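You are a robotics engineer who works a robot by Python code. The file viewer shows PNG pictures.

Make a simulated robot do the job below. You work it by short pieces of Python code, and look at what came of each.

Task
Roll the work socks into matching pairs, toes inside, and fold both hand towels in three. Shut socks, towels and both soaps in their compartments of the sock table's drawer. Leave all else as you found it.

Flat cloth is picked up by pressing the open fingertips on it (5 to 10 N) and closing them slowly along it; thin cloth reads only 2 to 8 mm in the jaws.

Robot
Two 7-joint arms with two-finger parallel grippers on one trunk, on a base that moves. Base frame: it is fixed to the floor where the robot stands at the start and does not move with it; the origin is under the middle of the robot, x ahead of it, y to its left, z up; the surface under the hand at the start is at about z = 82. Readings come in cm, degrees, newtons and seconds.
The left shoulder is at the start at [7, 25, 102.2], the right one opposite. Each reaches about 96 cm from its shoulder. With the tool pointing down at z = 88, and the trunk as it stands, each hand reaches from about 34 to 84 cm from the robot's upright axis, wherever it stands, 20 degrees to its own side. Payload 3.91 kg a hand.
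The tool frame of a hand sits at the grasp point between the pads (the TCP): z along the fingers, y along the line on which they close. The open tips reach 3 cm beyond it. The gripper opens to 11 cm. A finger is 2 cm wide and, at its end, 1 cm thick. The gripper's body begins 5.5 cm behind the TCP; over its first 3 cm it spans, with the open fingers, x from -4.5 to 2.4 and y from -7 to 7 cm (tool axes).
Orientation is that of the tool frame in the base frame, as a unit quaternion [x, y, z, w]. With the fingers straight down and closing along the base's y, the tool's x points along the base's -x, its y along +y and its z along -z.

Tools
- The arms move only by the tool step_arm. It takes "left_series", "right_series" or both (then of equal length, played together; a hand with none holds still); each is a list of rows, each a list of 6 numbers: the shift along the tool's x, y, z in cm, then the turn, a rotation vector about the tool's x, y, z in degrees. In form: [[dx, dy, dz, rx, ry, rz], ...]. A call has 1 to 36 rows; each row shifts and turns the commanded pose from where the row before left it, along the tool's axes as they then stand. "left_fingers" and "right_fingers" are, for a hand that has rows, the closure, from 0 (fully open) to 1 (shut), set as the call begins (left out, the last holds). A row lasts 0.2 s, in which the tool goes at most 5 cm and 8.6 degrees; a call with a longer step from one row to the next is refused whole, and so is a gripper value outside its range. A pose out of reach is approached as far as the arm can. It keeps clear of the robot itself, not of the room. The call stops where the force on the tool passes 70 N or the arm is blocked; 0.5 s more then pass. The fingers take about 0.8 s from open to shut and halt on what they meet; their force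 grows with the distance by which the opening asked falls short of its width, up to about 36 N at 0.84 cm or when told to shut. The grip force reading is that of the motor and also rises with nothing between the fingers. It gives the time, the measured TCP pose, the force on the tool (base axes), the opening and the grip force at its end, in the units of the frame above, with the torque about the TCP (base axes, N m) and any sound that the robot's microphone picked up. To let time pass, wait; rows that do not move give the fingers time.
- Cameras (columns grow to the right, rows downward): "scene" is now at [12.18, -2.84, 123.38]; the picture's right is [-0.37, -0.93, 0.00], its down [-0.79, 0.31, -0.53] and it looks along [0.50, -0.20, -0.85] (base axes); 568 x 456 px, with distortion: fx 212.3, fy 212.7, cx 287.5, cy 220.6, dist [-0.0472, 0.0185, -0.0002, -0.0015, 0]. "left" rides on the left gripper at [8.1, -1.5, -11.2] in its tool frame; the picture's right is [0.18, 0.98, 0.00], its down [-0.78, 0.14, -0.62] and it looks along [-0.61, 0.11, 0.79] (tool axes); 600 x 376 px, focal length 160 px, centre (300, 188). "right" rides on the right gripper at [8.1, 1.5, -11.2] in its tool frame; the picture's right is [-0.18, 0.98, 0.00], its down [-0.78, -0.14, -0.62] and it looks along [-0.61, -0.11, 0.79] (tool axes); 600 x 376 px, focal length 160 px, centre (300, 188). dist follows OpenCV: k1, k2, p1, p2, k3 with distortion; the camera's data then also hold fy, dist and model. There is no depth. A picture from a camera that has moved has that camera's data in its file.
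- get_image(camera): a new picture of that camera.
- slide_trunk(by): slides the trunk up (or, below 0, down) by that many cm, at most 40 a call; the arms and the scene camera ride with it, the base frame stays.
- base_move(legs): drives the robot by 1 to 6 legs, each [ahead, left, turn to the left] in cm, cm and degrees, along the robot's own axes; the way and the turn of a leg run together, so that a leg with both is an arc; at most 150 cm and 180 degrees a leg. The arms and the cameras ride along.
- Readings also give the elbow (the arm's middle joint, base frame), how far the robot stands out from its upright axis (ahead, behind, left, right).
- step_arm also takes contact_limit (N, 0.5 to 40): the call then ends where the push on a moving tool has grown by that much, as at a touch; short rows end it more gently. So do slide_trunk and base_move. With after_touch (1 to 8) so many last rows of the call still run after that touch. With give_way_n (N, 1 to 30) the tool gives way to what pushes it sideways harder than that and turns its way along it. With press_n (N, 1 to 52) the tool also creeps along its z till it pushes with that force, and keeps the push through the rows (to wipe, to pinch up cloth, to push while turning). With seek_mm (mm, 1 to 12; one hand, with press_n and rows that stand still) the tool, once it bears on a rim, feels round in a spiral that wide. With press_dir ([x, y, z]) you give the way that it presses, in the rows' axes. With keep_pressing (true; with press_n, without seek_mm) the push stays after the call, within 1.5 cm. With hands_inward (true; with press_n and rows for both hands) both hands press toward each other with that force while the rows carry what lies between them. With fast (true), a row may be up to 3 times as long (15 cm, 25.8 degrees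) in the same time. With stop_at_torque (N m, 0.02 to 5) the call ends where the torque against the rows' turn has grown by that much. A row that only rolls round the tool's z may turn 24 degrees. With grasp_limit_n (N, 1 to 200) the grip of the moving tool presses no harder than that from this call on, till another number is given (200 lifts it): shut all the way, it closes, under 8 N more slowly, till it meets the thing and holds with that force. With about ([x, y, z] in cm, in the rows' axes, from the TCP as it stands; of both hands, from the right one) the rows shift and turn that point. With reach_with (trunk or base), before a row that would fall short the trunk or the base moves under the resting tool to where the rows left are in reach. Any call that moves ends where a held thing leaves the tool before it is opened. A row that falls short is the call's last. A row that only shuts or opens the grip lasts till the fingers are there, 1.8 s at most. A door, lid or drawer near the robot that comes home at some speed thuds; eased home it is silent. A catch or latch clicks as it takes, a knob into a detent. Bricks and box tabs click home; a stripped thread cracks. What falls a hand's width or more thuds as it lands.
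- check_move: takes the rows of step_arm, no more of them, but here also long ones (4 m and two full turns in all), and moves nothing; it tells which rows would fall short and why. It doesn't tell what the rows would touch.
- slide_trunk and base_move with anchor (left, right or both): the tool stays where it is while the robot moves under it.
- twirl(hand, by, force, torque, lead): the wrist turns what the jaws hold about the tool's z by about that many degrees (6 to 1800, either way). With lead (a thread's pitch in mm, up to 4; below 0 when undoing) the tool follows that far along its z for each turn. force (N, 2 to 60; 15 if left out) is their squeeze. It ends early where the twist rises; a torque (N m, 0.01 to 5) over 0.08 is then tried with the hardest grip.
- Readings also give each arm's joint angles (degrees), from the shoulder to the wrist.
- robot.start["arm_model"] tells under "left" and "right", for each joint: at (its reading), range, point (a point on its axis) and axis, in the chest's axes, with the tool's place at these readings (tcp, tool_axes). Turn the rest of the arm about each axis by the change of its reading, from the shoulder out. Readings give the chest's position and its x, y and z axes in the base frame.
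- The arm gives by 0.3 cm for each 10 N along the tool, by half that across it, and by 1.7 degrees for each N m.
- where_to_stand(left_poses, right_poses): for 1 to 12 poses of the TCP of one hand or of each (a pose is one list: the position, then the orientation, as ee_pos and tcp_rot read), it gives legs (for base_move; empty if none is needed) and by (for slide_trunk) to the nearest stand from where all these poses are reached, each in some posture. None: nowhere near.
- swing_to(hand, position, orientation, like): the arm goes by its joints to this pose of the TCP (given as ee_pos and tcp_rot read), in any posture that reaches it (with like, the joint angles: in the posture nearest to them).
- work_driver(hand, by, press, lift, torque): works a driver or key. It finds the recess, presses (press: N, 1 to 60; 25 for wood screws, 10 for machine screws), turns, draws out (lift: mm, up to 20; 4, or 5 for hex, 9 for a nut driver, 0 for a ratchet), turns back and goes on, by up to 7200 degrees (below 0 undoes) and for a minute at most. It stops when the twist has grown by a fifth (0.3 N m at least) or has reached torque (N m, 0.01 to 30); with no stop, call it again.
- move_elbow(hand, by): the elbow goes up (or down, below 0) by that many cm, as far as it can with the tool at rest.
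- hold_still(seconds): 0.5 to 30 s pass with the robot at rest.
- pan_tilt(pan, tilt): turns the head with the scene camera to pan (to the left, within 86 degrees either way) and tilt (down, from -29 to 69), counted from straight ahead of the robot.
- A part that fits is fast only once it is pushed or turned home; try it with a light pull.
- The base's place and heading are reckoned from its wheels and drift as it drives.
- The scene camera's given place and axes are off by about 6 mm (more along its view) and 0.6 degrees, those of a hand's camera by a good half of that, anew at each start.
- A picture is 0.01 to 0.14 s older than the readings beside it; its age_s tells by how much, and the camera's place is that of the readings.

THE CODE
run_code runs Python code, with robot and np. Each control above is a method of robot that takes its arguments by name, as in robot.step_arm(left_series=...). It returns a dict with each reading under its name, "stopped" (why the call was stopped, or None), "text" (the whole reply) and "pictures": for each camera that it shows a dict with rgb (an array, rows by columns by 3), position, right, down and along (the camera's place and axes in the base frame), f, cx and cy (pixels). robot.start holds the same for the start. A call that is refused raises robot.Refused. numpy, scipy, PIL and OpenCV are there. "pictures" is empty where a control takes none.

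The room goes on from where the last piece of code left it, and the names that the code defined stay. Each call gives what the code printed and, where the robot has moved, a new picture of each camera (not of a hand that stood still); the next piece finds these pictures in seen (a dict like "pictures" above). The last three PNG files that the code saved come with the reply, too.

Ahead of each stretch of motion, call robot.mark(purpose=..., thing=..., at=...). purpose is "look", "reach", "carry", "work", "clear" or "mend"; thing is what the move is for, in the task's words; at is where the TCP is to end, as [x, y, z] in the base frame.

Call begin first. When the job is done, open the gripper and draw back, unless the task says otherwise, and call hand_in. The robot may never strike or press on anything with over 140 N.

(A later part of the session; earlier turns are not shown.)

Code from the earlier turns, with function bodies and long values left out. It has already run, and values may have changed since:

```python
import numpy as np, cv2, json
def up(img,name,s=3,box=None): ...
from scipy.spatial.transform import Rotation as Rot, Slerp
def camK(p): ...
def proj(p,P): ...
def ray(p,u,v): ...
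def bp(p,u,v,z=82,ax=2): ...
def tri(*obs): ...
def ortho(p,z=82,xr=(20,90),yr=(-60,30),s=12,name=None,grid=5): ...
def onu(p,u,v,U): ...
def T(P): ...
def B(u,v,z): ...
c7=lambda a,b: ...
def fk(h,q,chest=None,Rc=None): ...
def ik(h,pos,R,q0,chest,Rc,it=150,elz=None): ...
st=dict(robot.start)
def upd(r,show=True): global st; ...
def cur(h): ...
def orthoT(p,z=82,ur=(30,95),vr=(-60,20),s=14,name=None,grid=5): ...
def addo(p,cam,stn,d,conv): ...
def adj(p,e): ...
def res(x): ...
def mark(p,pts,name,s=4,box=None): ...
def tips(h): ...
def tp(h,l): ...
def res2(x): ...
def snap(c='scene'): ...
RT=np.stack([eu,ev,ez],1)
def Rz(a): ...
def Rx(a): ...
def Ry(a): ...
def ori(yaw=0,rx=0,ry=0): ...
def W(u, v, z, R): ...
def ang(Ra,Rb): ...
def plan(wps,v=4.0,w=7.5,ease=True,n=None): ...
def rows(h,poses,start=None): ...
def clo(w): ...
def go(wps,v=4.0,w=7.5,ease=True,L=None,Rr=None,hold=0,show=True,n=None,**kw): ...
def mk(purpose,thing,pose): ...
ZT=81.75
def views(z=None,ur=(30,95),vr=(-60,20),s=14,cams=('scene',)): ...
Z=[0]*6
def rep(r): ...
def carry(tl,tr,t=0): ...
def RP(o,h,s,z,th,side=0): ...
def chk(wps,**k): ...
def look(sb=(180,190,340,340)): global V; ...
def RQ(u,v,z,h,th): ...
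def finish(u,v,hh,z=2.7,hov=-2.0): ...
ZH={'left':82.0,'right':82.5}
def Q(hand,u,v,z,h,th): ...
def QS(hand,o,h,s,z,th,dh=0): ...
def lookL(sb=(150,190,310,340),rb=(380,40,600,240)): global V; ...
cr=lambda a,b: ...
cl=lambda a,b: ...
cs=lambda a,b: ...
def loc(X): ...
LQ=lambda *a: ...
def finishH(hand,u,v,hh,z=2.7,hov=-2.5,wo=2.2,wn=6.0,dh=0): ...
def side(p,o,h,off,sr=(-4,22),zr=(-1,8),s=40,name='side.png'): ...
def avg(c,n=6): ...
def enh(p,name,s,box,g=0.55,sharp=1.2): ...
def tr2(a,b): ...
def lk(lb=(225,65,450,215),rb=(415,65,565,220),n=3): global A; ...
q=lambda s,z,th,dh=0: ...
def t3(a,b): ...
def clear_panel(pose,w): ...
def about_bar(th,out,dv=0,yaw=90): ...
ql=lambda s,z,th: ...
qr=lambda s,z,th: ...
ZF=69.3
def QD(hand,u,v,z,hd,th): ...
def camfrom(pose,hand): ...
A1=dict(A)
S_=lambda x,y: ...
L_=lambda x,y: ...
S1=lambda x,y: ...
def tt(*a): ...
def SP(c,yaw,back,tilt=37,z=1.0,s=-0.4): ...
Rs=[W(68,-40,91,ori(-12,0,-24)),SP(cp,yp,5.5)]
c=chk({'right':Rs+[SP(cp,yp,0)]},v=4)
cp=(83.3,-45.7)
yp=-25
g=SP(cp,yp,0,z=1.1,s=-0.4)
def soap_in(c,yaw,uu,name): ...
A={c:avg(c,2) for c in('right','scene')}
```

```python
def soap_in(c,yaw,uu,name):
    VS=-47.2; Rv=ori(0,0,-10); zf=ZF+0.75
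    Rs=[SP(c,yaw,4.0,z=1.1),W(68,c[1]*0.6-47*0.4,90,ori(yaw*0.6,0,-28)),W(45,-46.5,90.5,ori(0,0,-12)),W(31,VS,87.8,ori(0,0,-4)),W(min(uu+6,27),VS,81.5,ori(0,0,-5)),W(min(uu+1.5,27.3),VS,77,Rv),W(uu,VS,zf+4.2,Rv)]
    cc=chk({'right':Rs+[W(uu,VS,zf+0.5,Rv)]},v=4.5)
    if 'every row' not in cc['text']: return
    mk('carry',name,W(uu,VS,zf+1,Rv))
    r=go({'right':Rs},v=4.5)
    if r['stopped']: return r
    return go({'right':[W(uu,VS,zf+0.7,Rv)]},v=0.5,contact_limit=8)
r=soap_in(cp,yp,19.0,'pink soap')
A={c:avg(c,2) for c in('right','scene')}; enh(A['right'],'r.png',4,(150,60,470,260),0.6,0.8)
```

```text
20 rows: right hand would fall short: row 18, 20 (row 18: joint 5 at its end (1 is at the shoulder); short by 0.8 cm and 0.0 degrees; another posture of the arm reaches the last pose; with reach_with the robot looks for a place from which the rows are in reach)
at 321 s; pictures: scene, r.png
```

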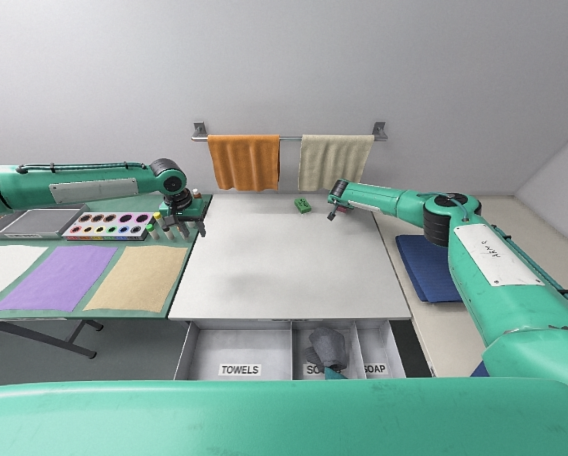

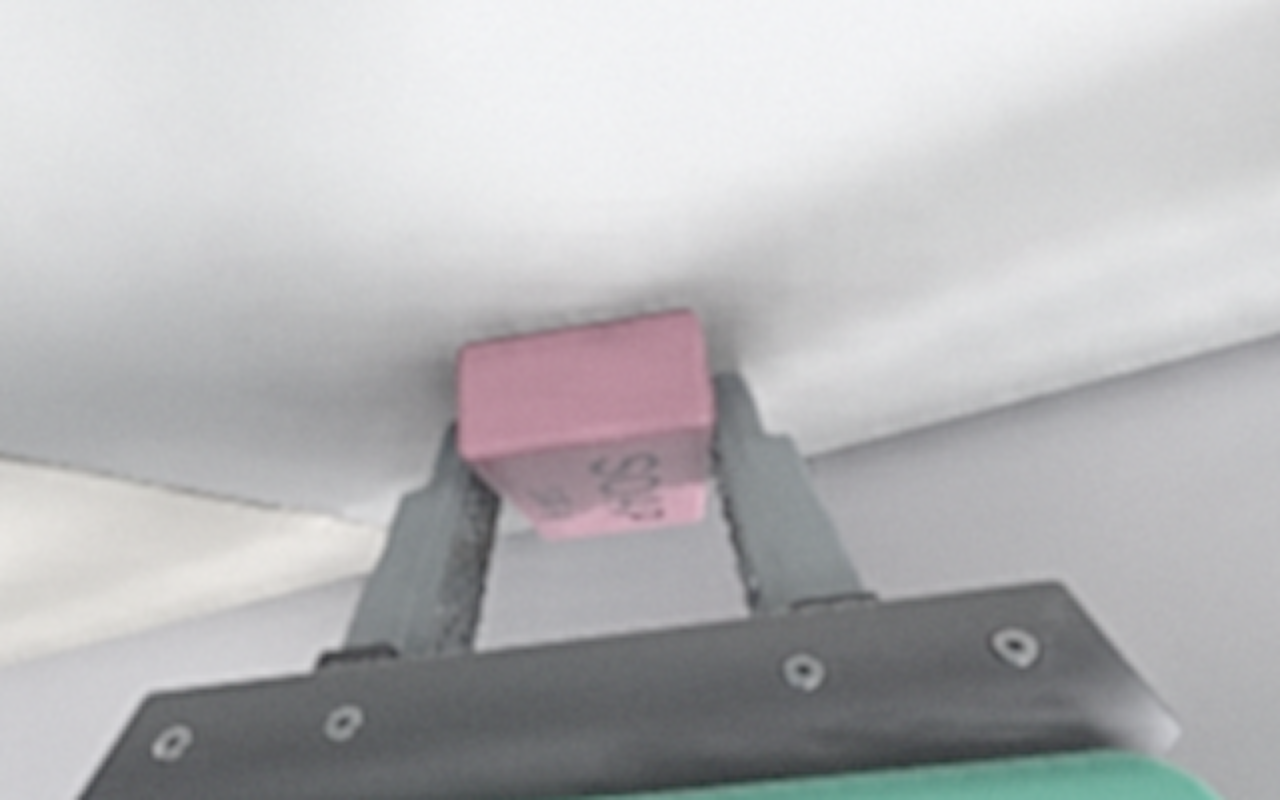

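```python
def soap_in(c,yaw,uu,name,tl=3):
    VS=-47.2; Rv=ori(0,0,-tl); zf=ZF+0.75
    Rs=[SP(c,yaw,4.0,z=1.1),W(68,c[1]*0.6-47*0.4,90,ori(yaw*0.6,0,-28)),W(45,-46.5,90.5,ori(0,0,-12)),W(31,VS,88,ori(0,0,-3)),W(min(uu+6,27),VS,81.5,ori(0,0,-3)),W(min(uu+1.5,27.2),VS,77.3,Rv),W(uu,VS,zf+4.5,Rv)]
    cc=chk({'right':Rs+[W(uu,VS,zf+0.5,Rv)]},v=4.5)
    if 'every row' not in cc['text']: return
    mk('carry',name,W(uu,VS,zf+1,Rv))
    r=go({'right':Rs},v=4.5)
    if r['stopped']: return r
    return go({'right':[W(uu,VS,zf+0.7,Rv)]},v=0.5,contact_limit=8)
r=soap_in(cp,yp,19.0,'pink soap')
A={c:avg(c,2) for c in('right','scene')}; enh(A['right'],'r.png',4,(150,60,470,260),0.6,0.8)
```

```text
20 rows: every row is in reach
t 325.0 stopped None
  left tip [53.27  9.09 97.24] z [ 0. -0. -1.] y [-0.  1. -0.] F [-0.3, 0.4, 0.1] w 4.24 g 0.0 q [104, 50, -117, 105, 94, -72, 52] el [ 29.  36. 131.]
  right tip [ 18.94 -47.11  74.56] z [ 0.06  0.01 -1.  ] y [0.01 1.   0.01] F [-0.1, 0.0, -0.6] w 5.0 g 10.1 q [55, 66, -122, 137, -156, 64, -87] el [ 17. -80. 114.]
t 327.5 stopped stopped in row 9 (right hand): the force on the tool changed by as much as was asked; the commanded pose now lies on the row's line, as far along as the tool got
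  left tip [53.28  9.08 97.24] z [ 0. -0. -1.] y [-0.  1. -0.] F [-0.2, 0.4, 0.0] w 4.24 g 0.0 q [104, 50, -117, 105, 94, -72, 52] el [ 29.  36. 131.]
  right tip [ 18.92 -47.24  71.06] z [ 0.05 -0.   -1.  ] y [-0.  1. -0.] F [0.1, 0.1, -0.1] w 4.98 g 9.5 q [52, 63, -122, 132, -158, 62, -86] el [ 18. -79. 112.]
at 328 s; pictures: scene, right, r.png
```

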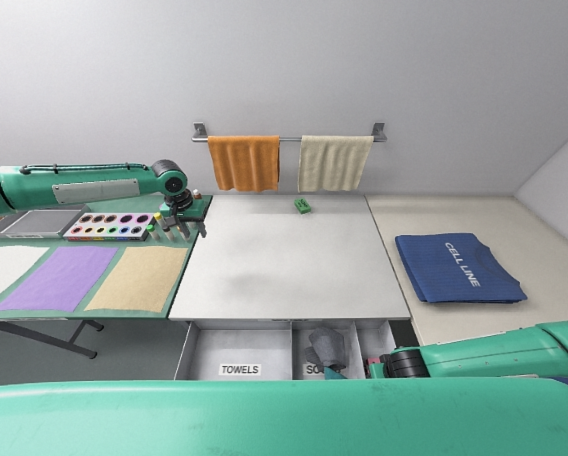

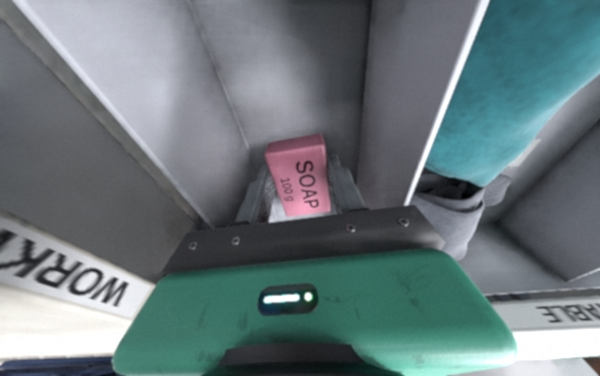

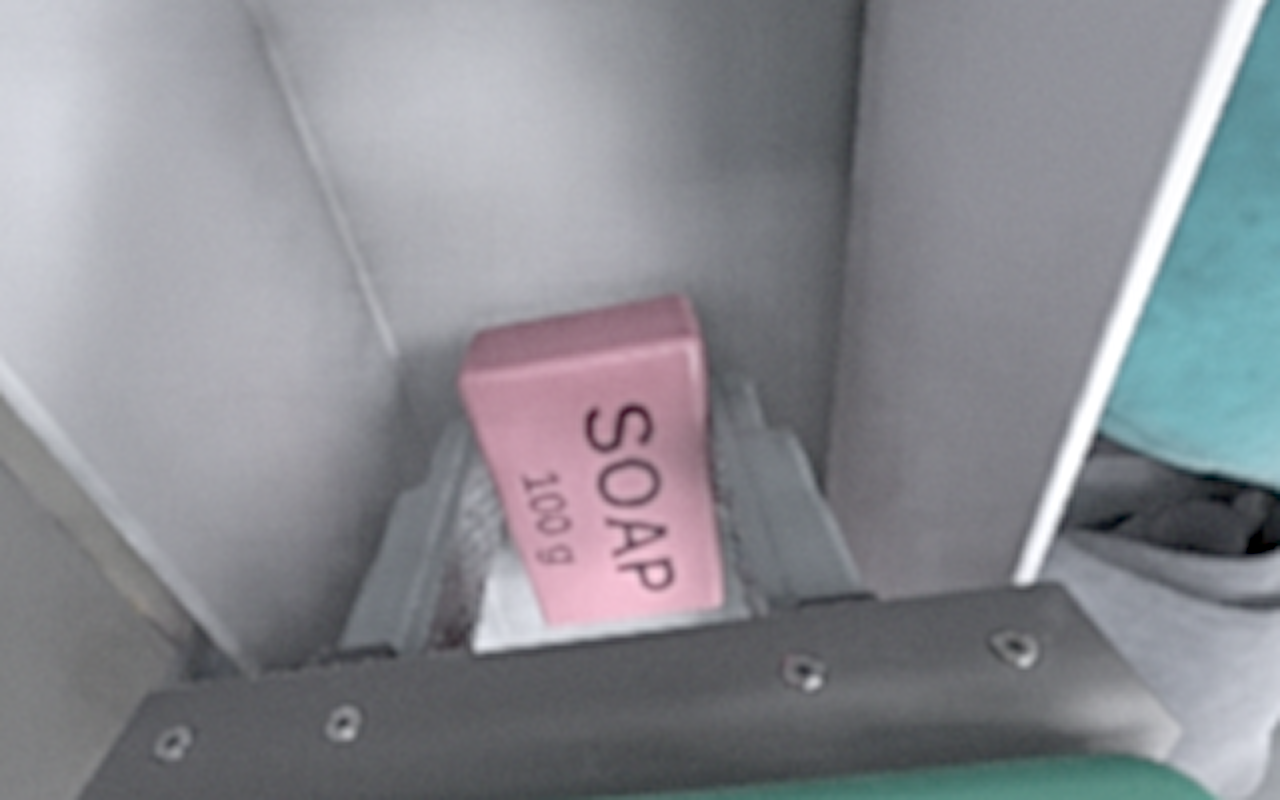

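```python
def soap_out(uu):
    VS=-47.2
    upd(robot.step_arm(right_series=[Z],right_fingers=clo(6.6),grasp_limit_n=200),False)
    return [W(uu+0.3,VS,74.5,ori(0,0,-3)),W(min(uu+3,27),VS,78.5,ori(0,0,-3)),W(27.2,VS,83,ori(0,0,-3)),W(33,-46,88.5,ori(0,0,-4))]
cg=(83.1,-27.3); yg=22
mk('clear','pink soap',W(33,-46,88.5,ori(0,0,-4)))
Rs=soap_out(19)+[W(52,-39,91,ori(8,0,-16)),W(69,-32.5,91,ori(18,0,-30)),SP(cg,yg,5.0)]
c=chk({'right':Rs+[SP(cg,yg,0)]},v=4.5)
if 'every row' in c['text']:
    mk('reach','green soap',SP(cg,yg,0))
    r=go({'right':Rs},v=4.5)
    A={c:avg(c,4) for c in('right','scene')}
    orthoT(A['right'],82.3+2.7,(72,94),(-40,-10),28,'o1.png',2)
```

```text
21 rows: every row is in reach
t 332.9 stopped None
  left tip [53.23  9.16 97.22] z [ 0. -0. -1.] y [-0.  1. -0.] F [-0.3, 0.1, 0.0] w 4.24 g 0.1 q [104, 51, -117, 105, 94, -72, 52] el [ 29.  36. 131.]
  right tip [ 79.78 -28.23  87.56] z [ 0.56  0.23 -0.8 ] y [-0.38  0.93  0.  ] F [-0.5, 0.0, 0.2] w 6.57 g 0.0 q [77, 20, -98, 63, -116, 40, -147] el [ 40. -56. 116.]
at 333 s; pictures: scene, right, o1.png
```

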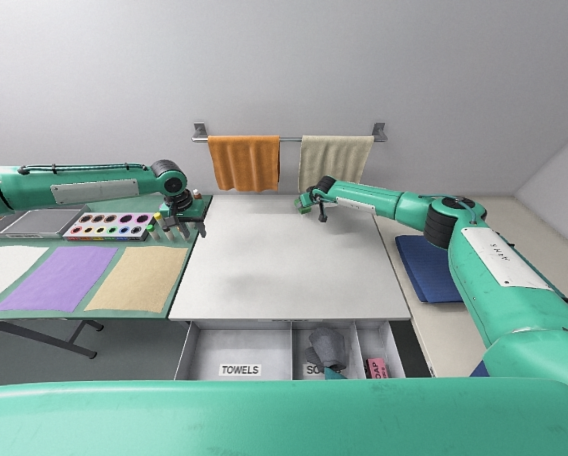

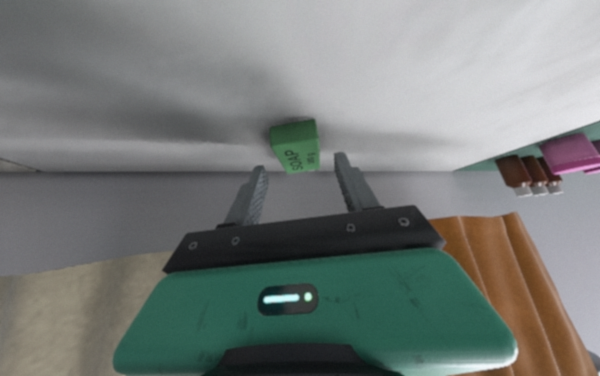

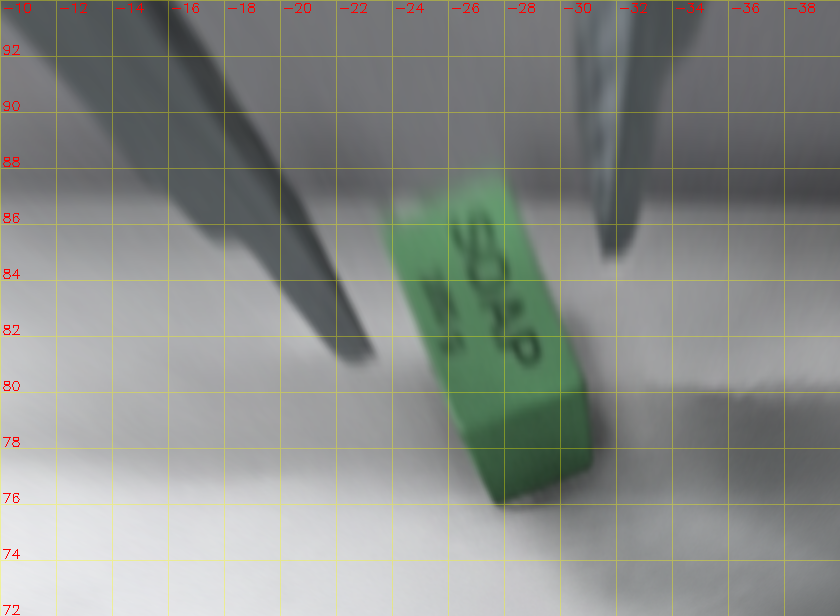

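```python
cg=(83.2,-27.25)
g=SP(cg,yg,0,z=1.1,s=-0.4); mk('reach','green soap',g)
r=go({'right':[g]},v=2,show=False)
r=upd(robot.step_arm(right_series=[Z],right_fingers=1.0,grasp_limit_n=9))
S=avg('scene',3); orthoT(S,ZF+2.7,(12,36),(-58,-36),30,'o1.png',2)
```

```text
t 336.2 stopped None
  left tip [53.25  9.2  97.2 ] z [ 0.   -0.01 -1.  ] y [-0.    1.   -0.01] F [-0.5, 0.5, 0.1] w 4.24 g 0.1 q [104, 51, -117, 105, 94, -72, 52] el [ 29.  36. 131.]
  right tip [ 82.9  -27.45  83.68] z [ 0.56  0.23 -0.8 ] y [-0.38  0.93 -0.  ] F [-0.2, -0.1, 1.6] w 5.0 g 8.2 q [73, 13, -97, 48, -110, 36, -157] el [ 41. -51. 114.]
at 336 s; pictures: scene, right, o1.png
```

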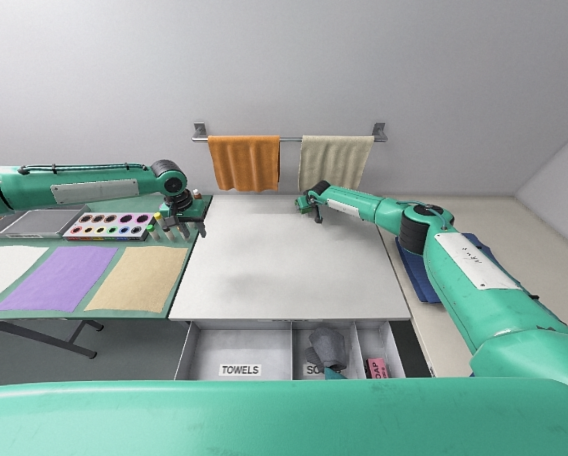

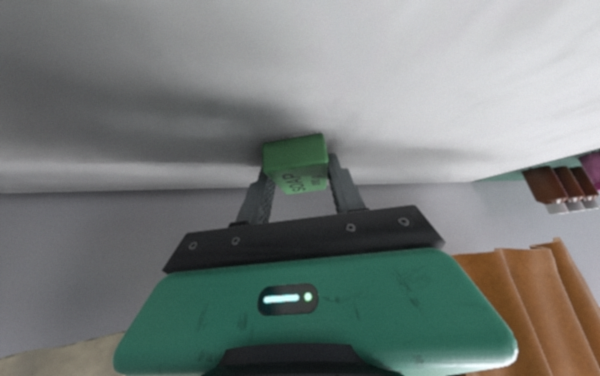

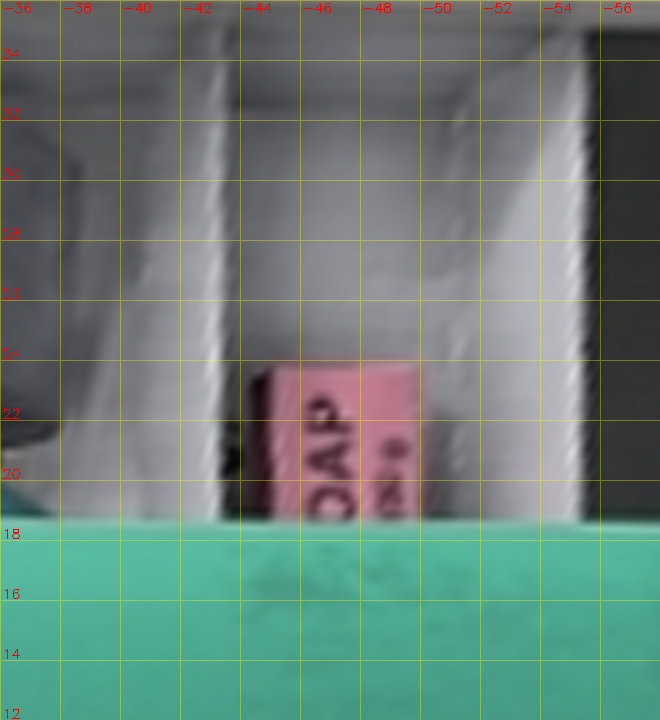

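```python
r=soap_in(cg,yg,27.7,'green soap')
A={c:avg(c,2) for c in('right','scene')}; enh(A['right'],'r.png',4,(150,40,470,260),0.6,0.8)
```

```text
20 rows: every row is in reach
t 341.1 stopped None
  left tip [53.28  9.07 97.24] z [ 0.   -0.01 -1.  ] y [-0.    1.   -0.01] F [-0.7, 0.2, -0.2] w 4.24 g 0.1 q [104, 50, -117, 105, 94, -71, 52] el [ 29.  36. 131.]
  right tip [ 27.65 -47.35  74.76] z [ 0.05  0.   -1.  ] y [-0.  1.  0.] F [-0.4, -0.1, -0.7] w 5.0 g 8.3 q [63, 63, -118, 129, -140, 62, -97] el [ 20. -79. 116.]
t 343.0 stopped stopped in row 7 (right hand): the force on the tool changed by as much as was asked; the commanded pose now lies on the row's line, as far along as the tool got
  left tip [53.28  9.07 97.24] z [ 0.   -0.01 -1.  ] y [-0.    1.   -0.01] F [-0.5, 0.0, -0.1] w 4.24 g 0.1 q [104, 50, -117, 105, 94, -72, 52] el [ 29.  36. 131.]
  right tip [ 27.72 -47.32  72.61] z [ 0.05 -0.   -1.  ] y [-0.  1. -0.] F [-0.2, 0.2, -0.8] w 4.98 g 7.6 q [61, 61, -118, 126, -142, 60, -96] el [ 21. -78. 114.]
at 343 s; pictures: scene, right, r.png
```

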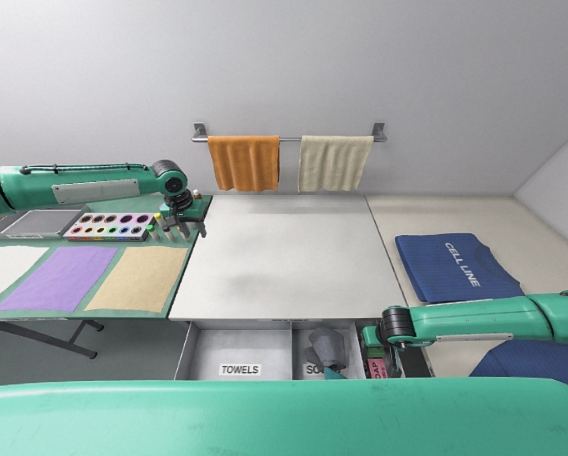

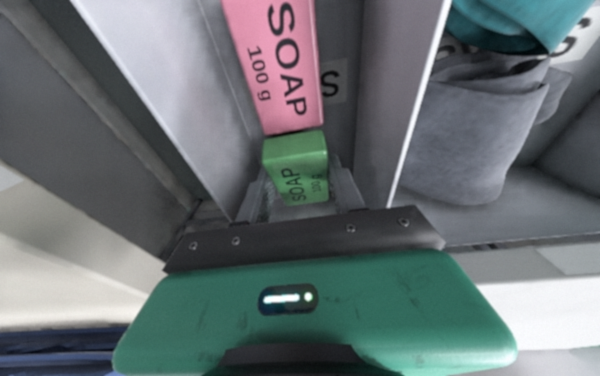

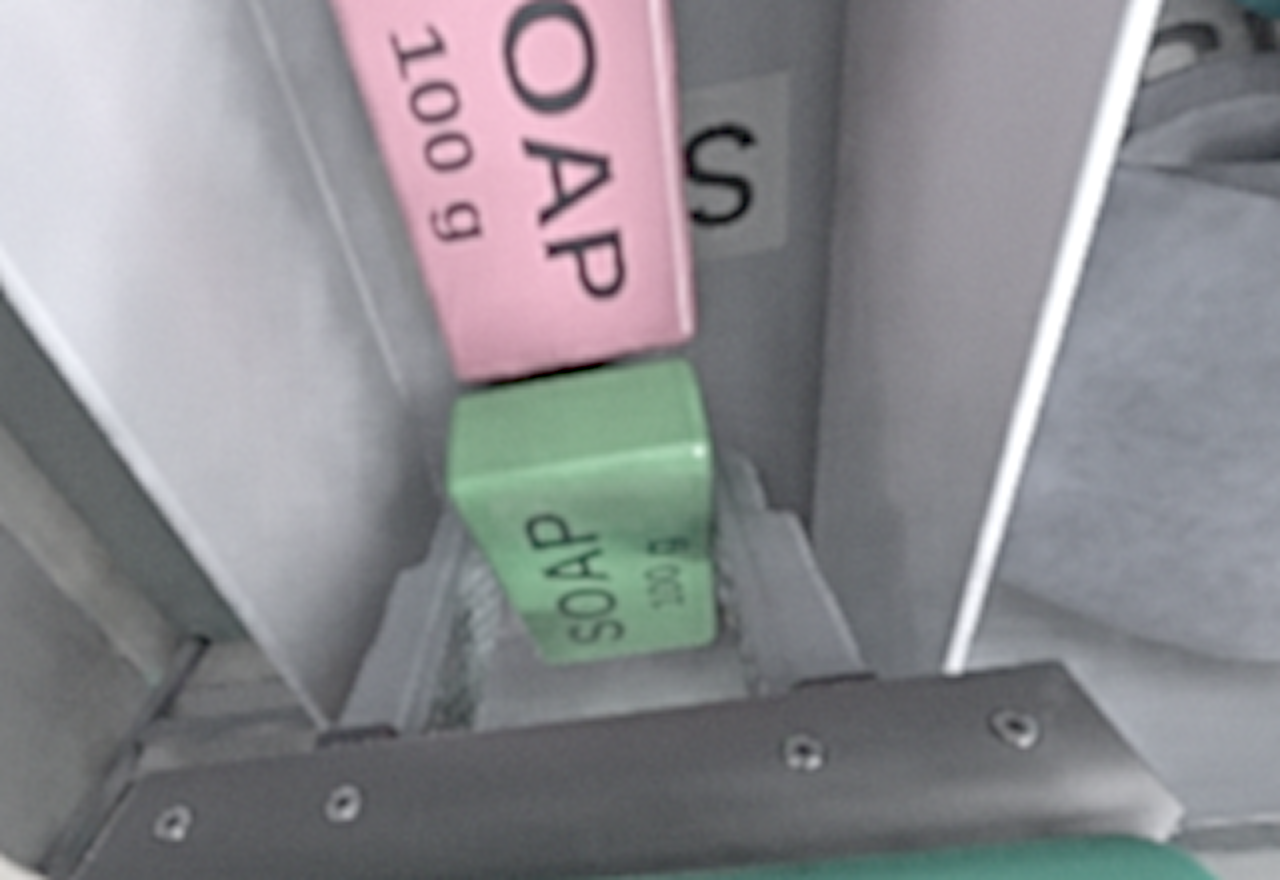

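```python
Rv=ori(0,0,-4); mk('carry','green soap',W(28.2,-47.3,70.9,Rv))
r=go({'right':[W(28.25,-47.3,72.5,Rv),W(28.2,-47.3,70.8,Rv)]},v=0.5,contact_limit=8)
A={c:avg(c,2) for c in('right','scene')}; enh(A['right'],'r.png',4,(150,40,470,260),0.6,0.8)
```

```text
t 344.9 stopped stopped in row 5 (right hand): the force on the tool changed by as much as was asked; the commanded pose now lies on the row's line, as far along as the tool got
  left tip [53.28  9.08 97.24] z [ 0.   -0.01 -1.  ] y [-0.    1.   -0.01] F [-0.6, 0.1, -0.2] w 4.24 g 0.0 q [104, 50, -117, 105, 94, -71, 52] el [ 29.  36. 131.]
  right tip [ 28.19 -47.24  70.93] z [ 0.06 -0.   -1.  ] y [-0.  1. -0.] F [-0.2, 0.3, -0.4] w 4.98 g 7.9 q [59, 60, -118, 124, -144, 58, -95] el [ 21. -78. 113.]
at 345 s; pictures: scene, right, r.png
```

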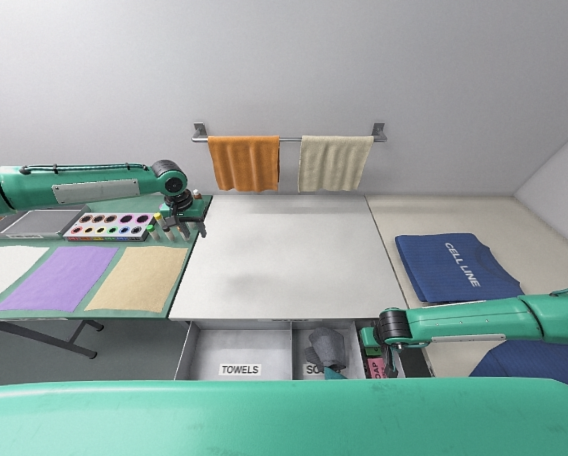

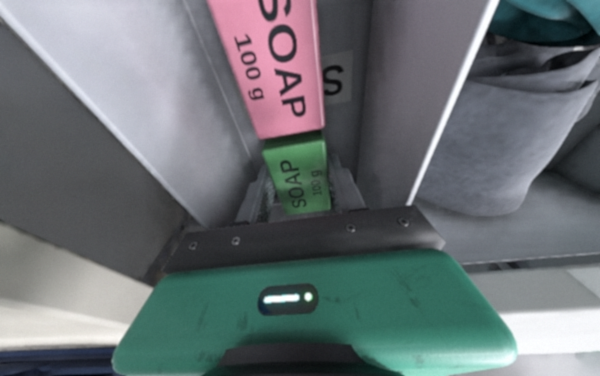

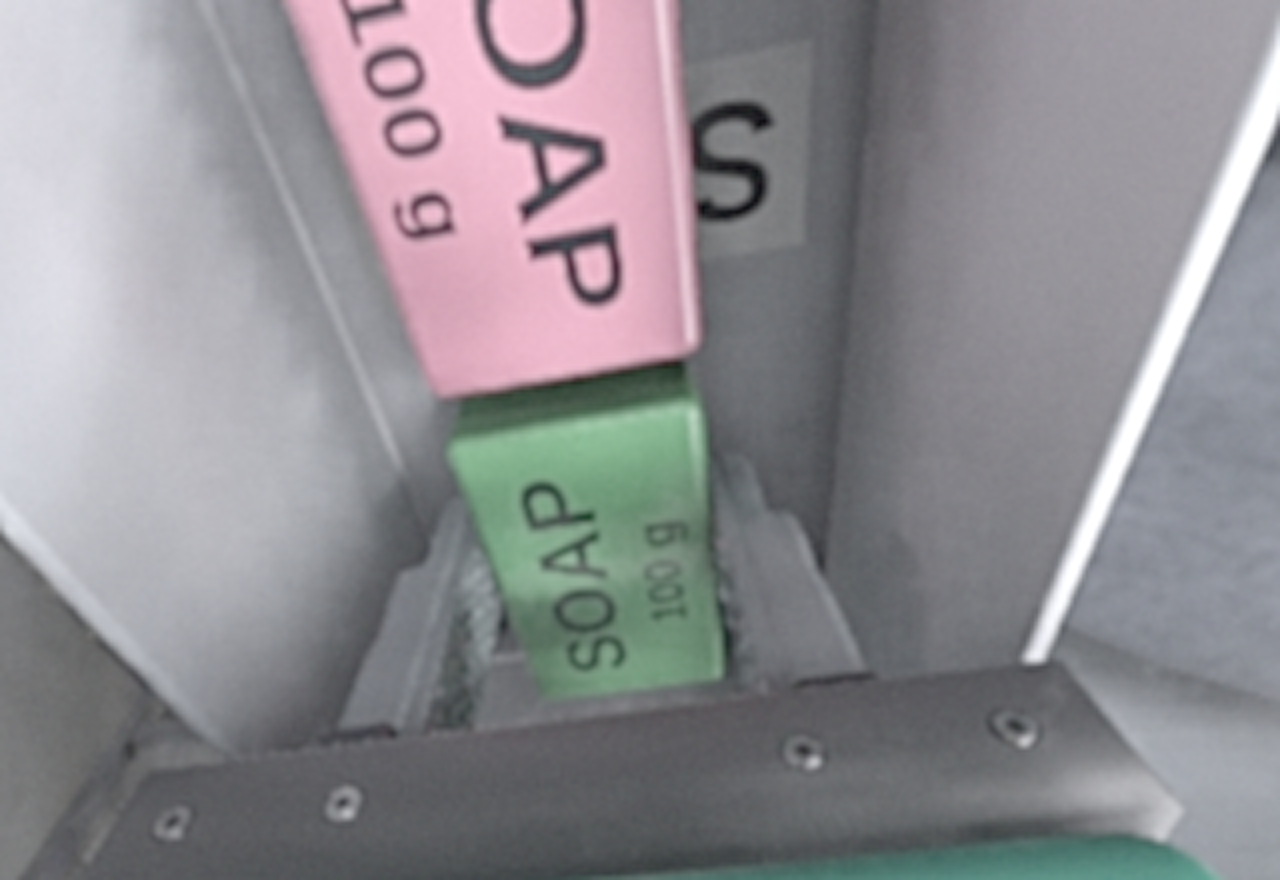

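```python
def TO(hand,al,be,ro,flip=False):
    """fingers point inward, al deg toward the wall, be deg down; ro: cloth direction up(0)->forward(90)->down(180)->back(270)"""
    s=1 if hand=='right' else -1; a,b,r_=np.radians([al,be,ro])
    f=np.array([np.sin(a)*np.cos(b),s*np.cos(a)*np.cos(b),-np.sin(b)])
    upv=np.array([0,0,1.])-f*f[2]; upv/=np.linalg.norm(upv); fw=np.array([np.cos(a),-s*np.sin(a),0])
    x=upv*np.cos(r_)+fw*np.sin(r_)
    if flip: x=-x
    return RT@np.column_stack([x,np.cross(f,x),f])
def TP(hand,u,v,z,al,be,ro,flip=False): return W(u,v,z+ZH[hand]-82.0,TO(hand,al,be,ro,flip))
def towel_path(hand,vg,flip,lane=-14):
    s=1 if hand=='right' else -1; vl=lane-s*11
    return [TP(hand,79,vg-s*4,95.5,45,18,0,flip),TP(hand,82.7,vg,94.2,45,18,0,flip),TP(hand,70,vg,100,38,18,45,flip),TP(hand,56,(vg+vl)/2,106,28,18,85,flip),TP(hand,46,vl,107,20,18,125,flip),
            TP(hand,40,vl,99,18,22,165,flip),TP(hand,48,vl,93,18,32,205,flip),TP(hand,54,vl,85,18,42,232,flip)]
for hand,vg,ex in[('right',-14.1,[W(28,-47.2,78,ori(0,0,-4)),W(28,-47,86,ori(0,0,-4))]),('left',6.3,[])]:
    for flip in(False,True):
        print(hand,flip)
        P=towel_path(hand,vg,flip)
        ch=np.array(st['chest position']); Rc=np.array(st['chest axes']).T; qq=st[hand+'_joint angles']; out=[]
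        pl_=plan({hand:ex+P},v=4.5)[hand]
        for i,(p,R) in enumerate(pl_):
            qq,e,pts=ik(hand,p,R,qq,ch,Rc,it=40)
            if i%6==0 or i==len(pl_)-1: out.append((i,np.round(qq).astype(int).tolist(),round(float(e),1)))
        for o_ in out: print('   ',o_)
        chk({hand:ex+P},v=4.5)
```

```text
right False
    (0, [61, 61, -117, 126, -142, 60, -96], 0.0)
    (6, [75, 71, -111, 141, -125, 69, -100], 0.0)
    (12, [78, 74, -103, 130, -94, 53, -94], 0.0)
    (18, [74, 56, -95, 105, -69, 30, -75], 0.0)
    (24, [76, 27, -100, 74, -60, 0, -42], 0.0)
    (30, [80, 20, -106, 70, -45, -4, -21], 0.0)
    (36, [92, 36, -113, 105, -18, -11, -3], 0.0)
    (42, [94, 57, -114, 126, 2, -2, 16], 0.0)
    (48, [78, 60, -111, 131, 18, -6, 35], 0.0)
    (54, [90, 48, -124, 117, 44, -2, 54], 0.0)
    (60, [95, 34, -137, 103, 61, 3, 70], 0.0)
    (61, [96, 30, -140, 100, 63, 6, 74], 0.0)
62 rows: every row is in reach
right True
    (0, [61, 61, -117, 125, -142, 60, -96], 0.0)
    (6, [72, 69, -113, 140, -131, 70, -100], 0.0)
    (12, [78, 72, -111, 143, -136, 63, -107], 0.6)
    (18, [80, 53, -104, 121, -145, 43, -113], 0.0)
    (24, [73, 24, -95, 71, -158, 5, -121], 0.0)
    (30, [75, 20, -98, 68, -146, 2, -108], 0.0)
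    (36, [69, 32, -85, 94, -137, 16, -95], 0.0)
    (42, [66, 46, -79, 115, -121, 19, -79], 0.0)
    (48, [63, 60, -79, 128, -97, 17, -68], 0.0)
    (54, [49, 62, -76, 132, -111, 18, -29], 0.0)
    (60, [46, 55, -72, 123, -107, 27, -4], 0.0)
    (66, [48, 48, -71, 111, -102, 34, 13], 0.0)
    (72, [48, 42, -72, 100, -101, 39, 24], 0.0)
73 rows: right hand would fall short: row 6, 7 (row 6: joint 4 at its end (1 is at the shoulder); short by 1.7 cm and 6.0 degrees; another posture of the arm reaches the last pose; with reach_with the robot looks for a place from which the rows are in reach)
left False
    (0, [103, 51, -117, 103, 97, -71, 52], 0.0)
    (6, [99, 56, -113, 96, 111, -66, 56], 0.0)
    (12, [89, 58, -106, 83, 135, -57, 63], 0.0)
    (18, [75, 52, -96, 69, 161, -39, 75], 0.0)
    (24, [67, 40, -85, 57, 163, -27, 100], 0.0)
    (30, [74, 60, -93, 91, 163, -21, 145], 0.0)
    (36, [54, 72, -74, 117, 163, -16, 171], 5.6)
    (42, [-14, 57, -28, 138, 163, 9, 171], 15.2)
    (48, [-12, 5, -26, 139, 163, 71, 171], 20.2)
    (54, [24, -22, 18, 104, 163, 114, 134], 14.4)
    (57, [51, -22, 72, 72, 163, 114, 114], 9.9)
58 rows: left hand would fall short: row 22, 23, 24, 25, 26, 27, 28, 29, 30, 31, 32, 33, 34, 35, 36 (row 22: joint 5, 7 at its end (1 is at the shoulder); short by 0.8 cm and 3.0 degrees; another posture of the arm reaches the last pose; with reach_with the robot looks for a place from which the rows are in reach)
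left True
    (0, [104, 51, -117, 105, 93, -69, 50], 0.0)
    (6, [99, 58, -115, 104, 82, -46, 34], 0.0)
    (12, [65, 52, -79, 76, 125, -21, -50], 0.0)
    (18, [59, 47, -70, 72, 139, -28, -46], 0.0)
    (24, [70, 67, -85, 104, 146, -21, -1], 0.0)
    (30, [83, 73, -101, 123, 150, -16, 38], 0.0)
    (36, [83, 76, -115, 129, 159, -12, 65], 0.0)
    (42, [93, 61, -128, 116, 163, -11, 108], 0.0)
    (48, [92, 49, -132, 102, 163, -12, 137], 0.0)
    (49, [91, 47, -133, 100, 163, -12, 140], 0.0)
50 rows: every row is in reach
at 345 s; pictures: scene
```

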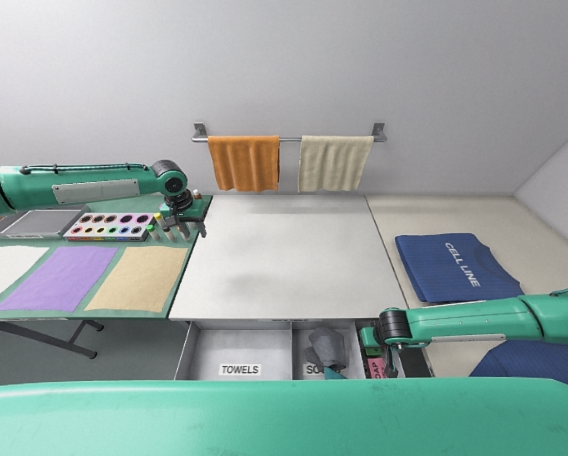

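```python
Sx=lambda x,y:(A1['scene'],160+x/12-.5,155+y/12-.5)
obs=[]
for nme,bot,top,rad in[('blue',(522,505),(485,358),1.4),('jar',(568,400),(540,288),2.8),('brown',(610,305),(562,138),1.8)]:
    b=T(bp(*Sx(*bot),ZT)); t=T(onu(*Sx(*top),b[0])); print(nme,b.round(1),t.round(1)); obs.append((b[0],b[1],t[2],rad))
print('orange cap',[T(bp(*Sx(432,468),z)).round(1).tolist() for z in(89,91,93)])
obs.append((64,22.5,obs[0][2],1.4))
def handpts(pose,hand):
    p,R=pose; sg=1 if hand=='left' else -1; P=[]
    for z in(-5.5,-8.5,-11.5):
        for x in(-2.6,2.6):
            for y in(-7.6,-3.8,0,3.8,7.6): P.append((x,y,z))
    for z in(-5.5,-8.5,-11.5): P+=[(-4.6,-2.5,z),(-4.6,2.5,z)]
    for dx in(-2.2,2.2):
        for dy in(-2,2):
            for dz in(-3.5,1): P.append((8.6+dx,-1.5*sg+dy,-11.2+dz))
    for z in(-14,-19,-24):
        for a in np.radians(np.arange(0,360,45)): P.append((5*np.cos(a),5*np.sin(a),z))
    return np.array([T(p+R@np.array(q_)) for q_ in P])
def clr(pose,hand):
    X=handpts(pose,hand); d=min(np.min(np.hypot(np.maximum(np.hypot(X[:,0]-o_[0],X[:,1]-o_[1])-o_[3],0),np.maximum(X[:,2]-o_[2],0))) for o_ in obs)
    return round(float(d),1),round(float(X[:,2].min()-ZT),1),round(float(X[:,0].max()),1)
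for al,be in[(45,18),(50,25),(55,25),(50,32),(58,30)]:
    R=TO('left',al,be,0,True); g=TP('left',82.7,6.3,94.2,al,be,0,True)
    print(al,be,clr(g,'left'),clr((g[0]-5*R[:,2],R),'left'),clr((g[0]-10*R[:,2],R),'left'))
```

```text
blue [72.  21.1 81.8] [72.  20.5 89.2]
jar [79.1 21.  81.8] [79.1 20.6 87.5]
brown [86.2 20.9 81.8] [86.2 20.8 90.4]
orange cap [[65.4, 20.7, 89.0], [62.8, 19.3, 91.0], [60.3, 18.0, 93.0]]
45 18 (1.8, 6.3, 82.9) (1.8, 7.8, 79.6) (2.0, 9.3, 76.2)
50 25 (2.9, 8.2, 82.5) (3.7, 10.4, 79.1) (5.1, 12.5, 75.6)
55 25 (4.1, 8.2, 81.6) (4.0, 10.4, 77.9) (5.1, 12.5, 74.2)
50 32 (3.9, 10.3, 83.1) (5.9, 12.9, 79.9) (8.2, 15.6, 76.6)
58 30 (5.5, 9.7, 81.6) (5.8, 12.2, 77.9) (7.6, 14.7, 74.2)
at 345 s; pictures: none, as the robot has not moved
```

```python
FL={'left':True,'right':False}
def corner_pose(hand,E,back=0,al=50,be=27,d=1.9,up_=1.0):
    s=1 if hand=='right' else -1; a=np.radians(al); f=np.array([np.sin(a),s*np.cos(a)]); n=np.array([np.cos(a),-s*np.sin(a)])
    c=np.array(E[:2])+d*f-0.5*d*np.tan(a)*n
    p,R=TP(hand,c[0],c[1],E[2]+up_,al,be,0,FL[hand]); return (p-back*R[:,2],R)
EL=(82,8.3,93.2); ER=(82,-16.1,92.8)
pR=corner_pose('right',ER,7); pL=corner_pose('left',EL,7)
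def mixp(a,b,t,dz=0):
    R=Slerp([0,1],Rot.from_matrix([a[1],b[1]]))([t]).as_matrix()[0]; ta=a[0]+3*a[1][:,2]; tb=b[0]+3*b[1][:,2]
    return (ta+(tb-ta)*t+np.array([0,0,dz])-3*R[:,2],R)
e1=W(27.8,-47.2,78,ori(0,0,-3)); e2=W(28,-47,85,ori(0,0,-3)); e3=W(34,-45,89.5,ori(0,0,-4))
Rs=[e1,e2,e3,mixp(e3,pR,0.35,3),mixp(e3,pR,0.7,2),pR]
l0=cur('left'); Ls=[l0,l0,mixp(l0,pL,0.05),mixp(l0,pL,0.38,2),mixp(l0,pL,0.72,1.5),pL]
pl_=plan({'left':Ls,'right':Rs},v=4.5); print([clr(x,'left') for x in pl_['left'][::3]]); print([clr(x,'right')[1:] for x in pl_['right'][::3]])
c=chk({'left':Ls,'right':Rs},v=4.5)
if 'every row' in c['text']:
    mk('clear','green soap',e2)
    upd(robot.step_arm(right_series=[Z],right_fingers=clo(6.4),grasp_limit_n=200),False)
    go({'right':Rs[:2]},v=3.5,ease=False,show=False)
    mk('reach','orange towel',pR)
    r=go({'left':Ls[2:],'right':Rs[2:]},v=4.5,L=5.0,Rr=5.0)
    A={c:avg(c,4) for c in('right','left','scene')}
    enh(A['left'],'l.png',2.5,(0,0,600,376),0.7,0.5); enh(A['right'],'r.png',2.5,(0,0,600,376),0.7,0.8); enh(A['scene'],'s.png',6,(160,115,390,245),0.7,0.8)
```

```text
[(18.6, 23.9, 58.2), (18.6, 23.9, 58.2), (18.1, 23.6, 58.9), (18.2, 23.6, 61.4), (16.9, 23.6, 64.0), (15.3, 22.6, 66.2), (13.9, 20.1, 69.6), (10.4, 16.8, 73.2), (6.5, 13.9, 76.1), (4.6, 12.0, 77.9)]
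[(-0.3, 32.1), (8.5, 32.0), (16.4, 39.3), (18.0, 47.7), (17.8, 55.0), (17.2, 61.1), (16.7, 66.7), (16.2, 71.6), (15.7, 75.6), (15.5, 77.9)]
28 rows: every row is in reach
t 352.8 stopped None
  left tip [77.99 10.33 97.32] z [ 0.68 -0.57 -0.46] y [ 0.64  0.76 -0.  ] F [-0.6, 0.7, -0.5] w 5.04 g 0.0 q [68, 50, -80, 73, 121, -22, -48] el [ 28.  35. 115.]
  right tip [ 78.04 -18.07  97.53] z [ 0.68  0.57 -0.46] y [ 0.64 -0.77 -0.  ] F [-0.7, 0.0, 0.1] w 4.98 g 0.0 q [64, 23, -74, 75, -133, 28, 20] el [ 37. -58. 109.]
at 353 s; pictures: scene, right, left, l.png, r.png, s.png
```

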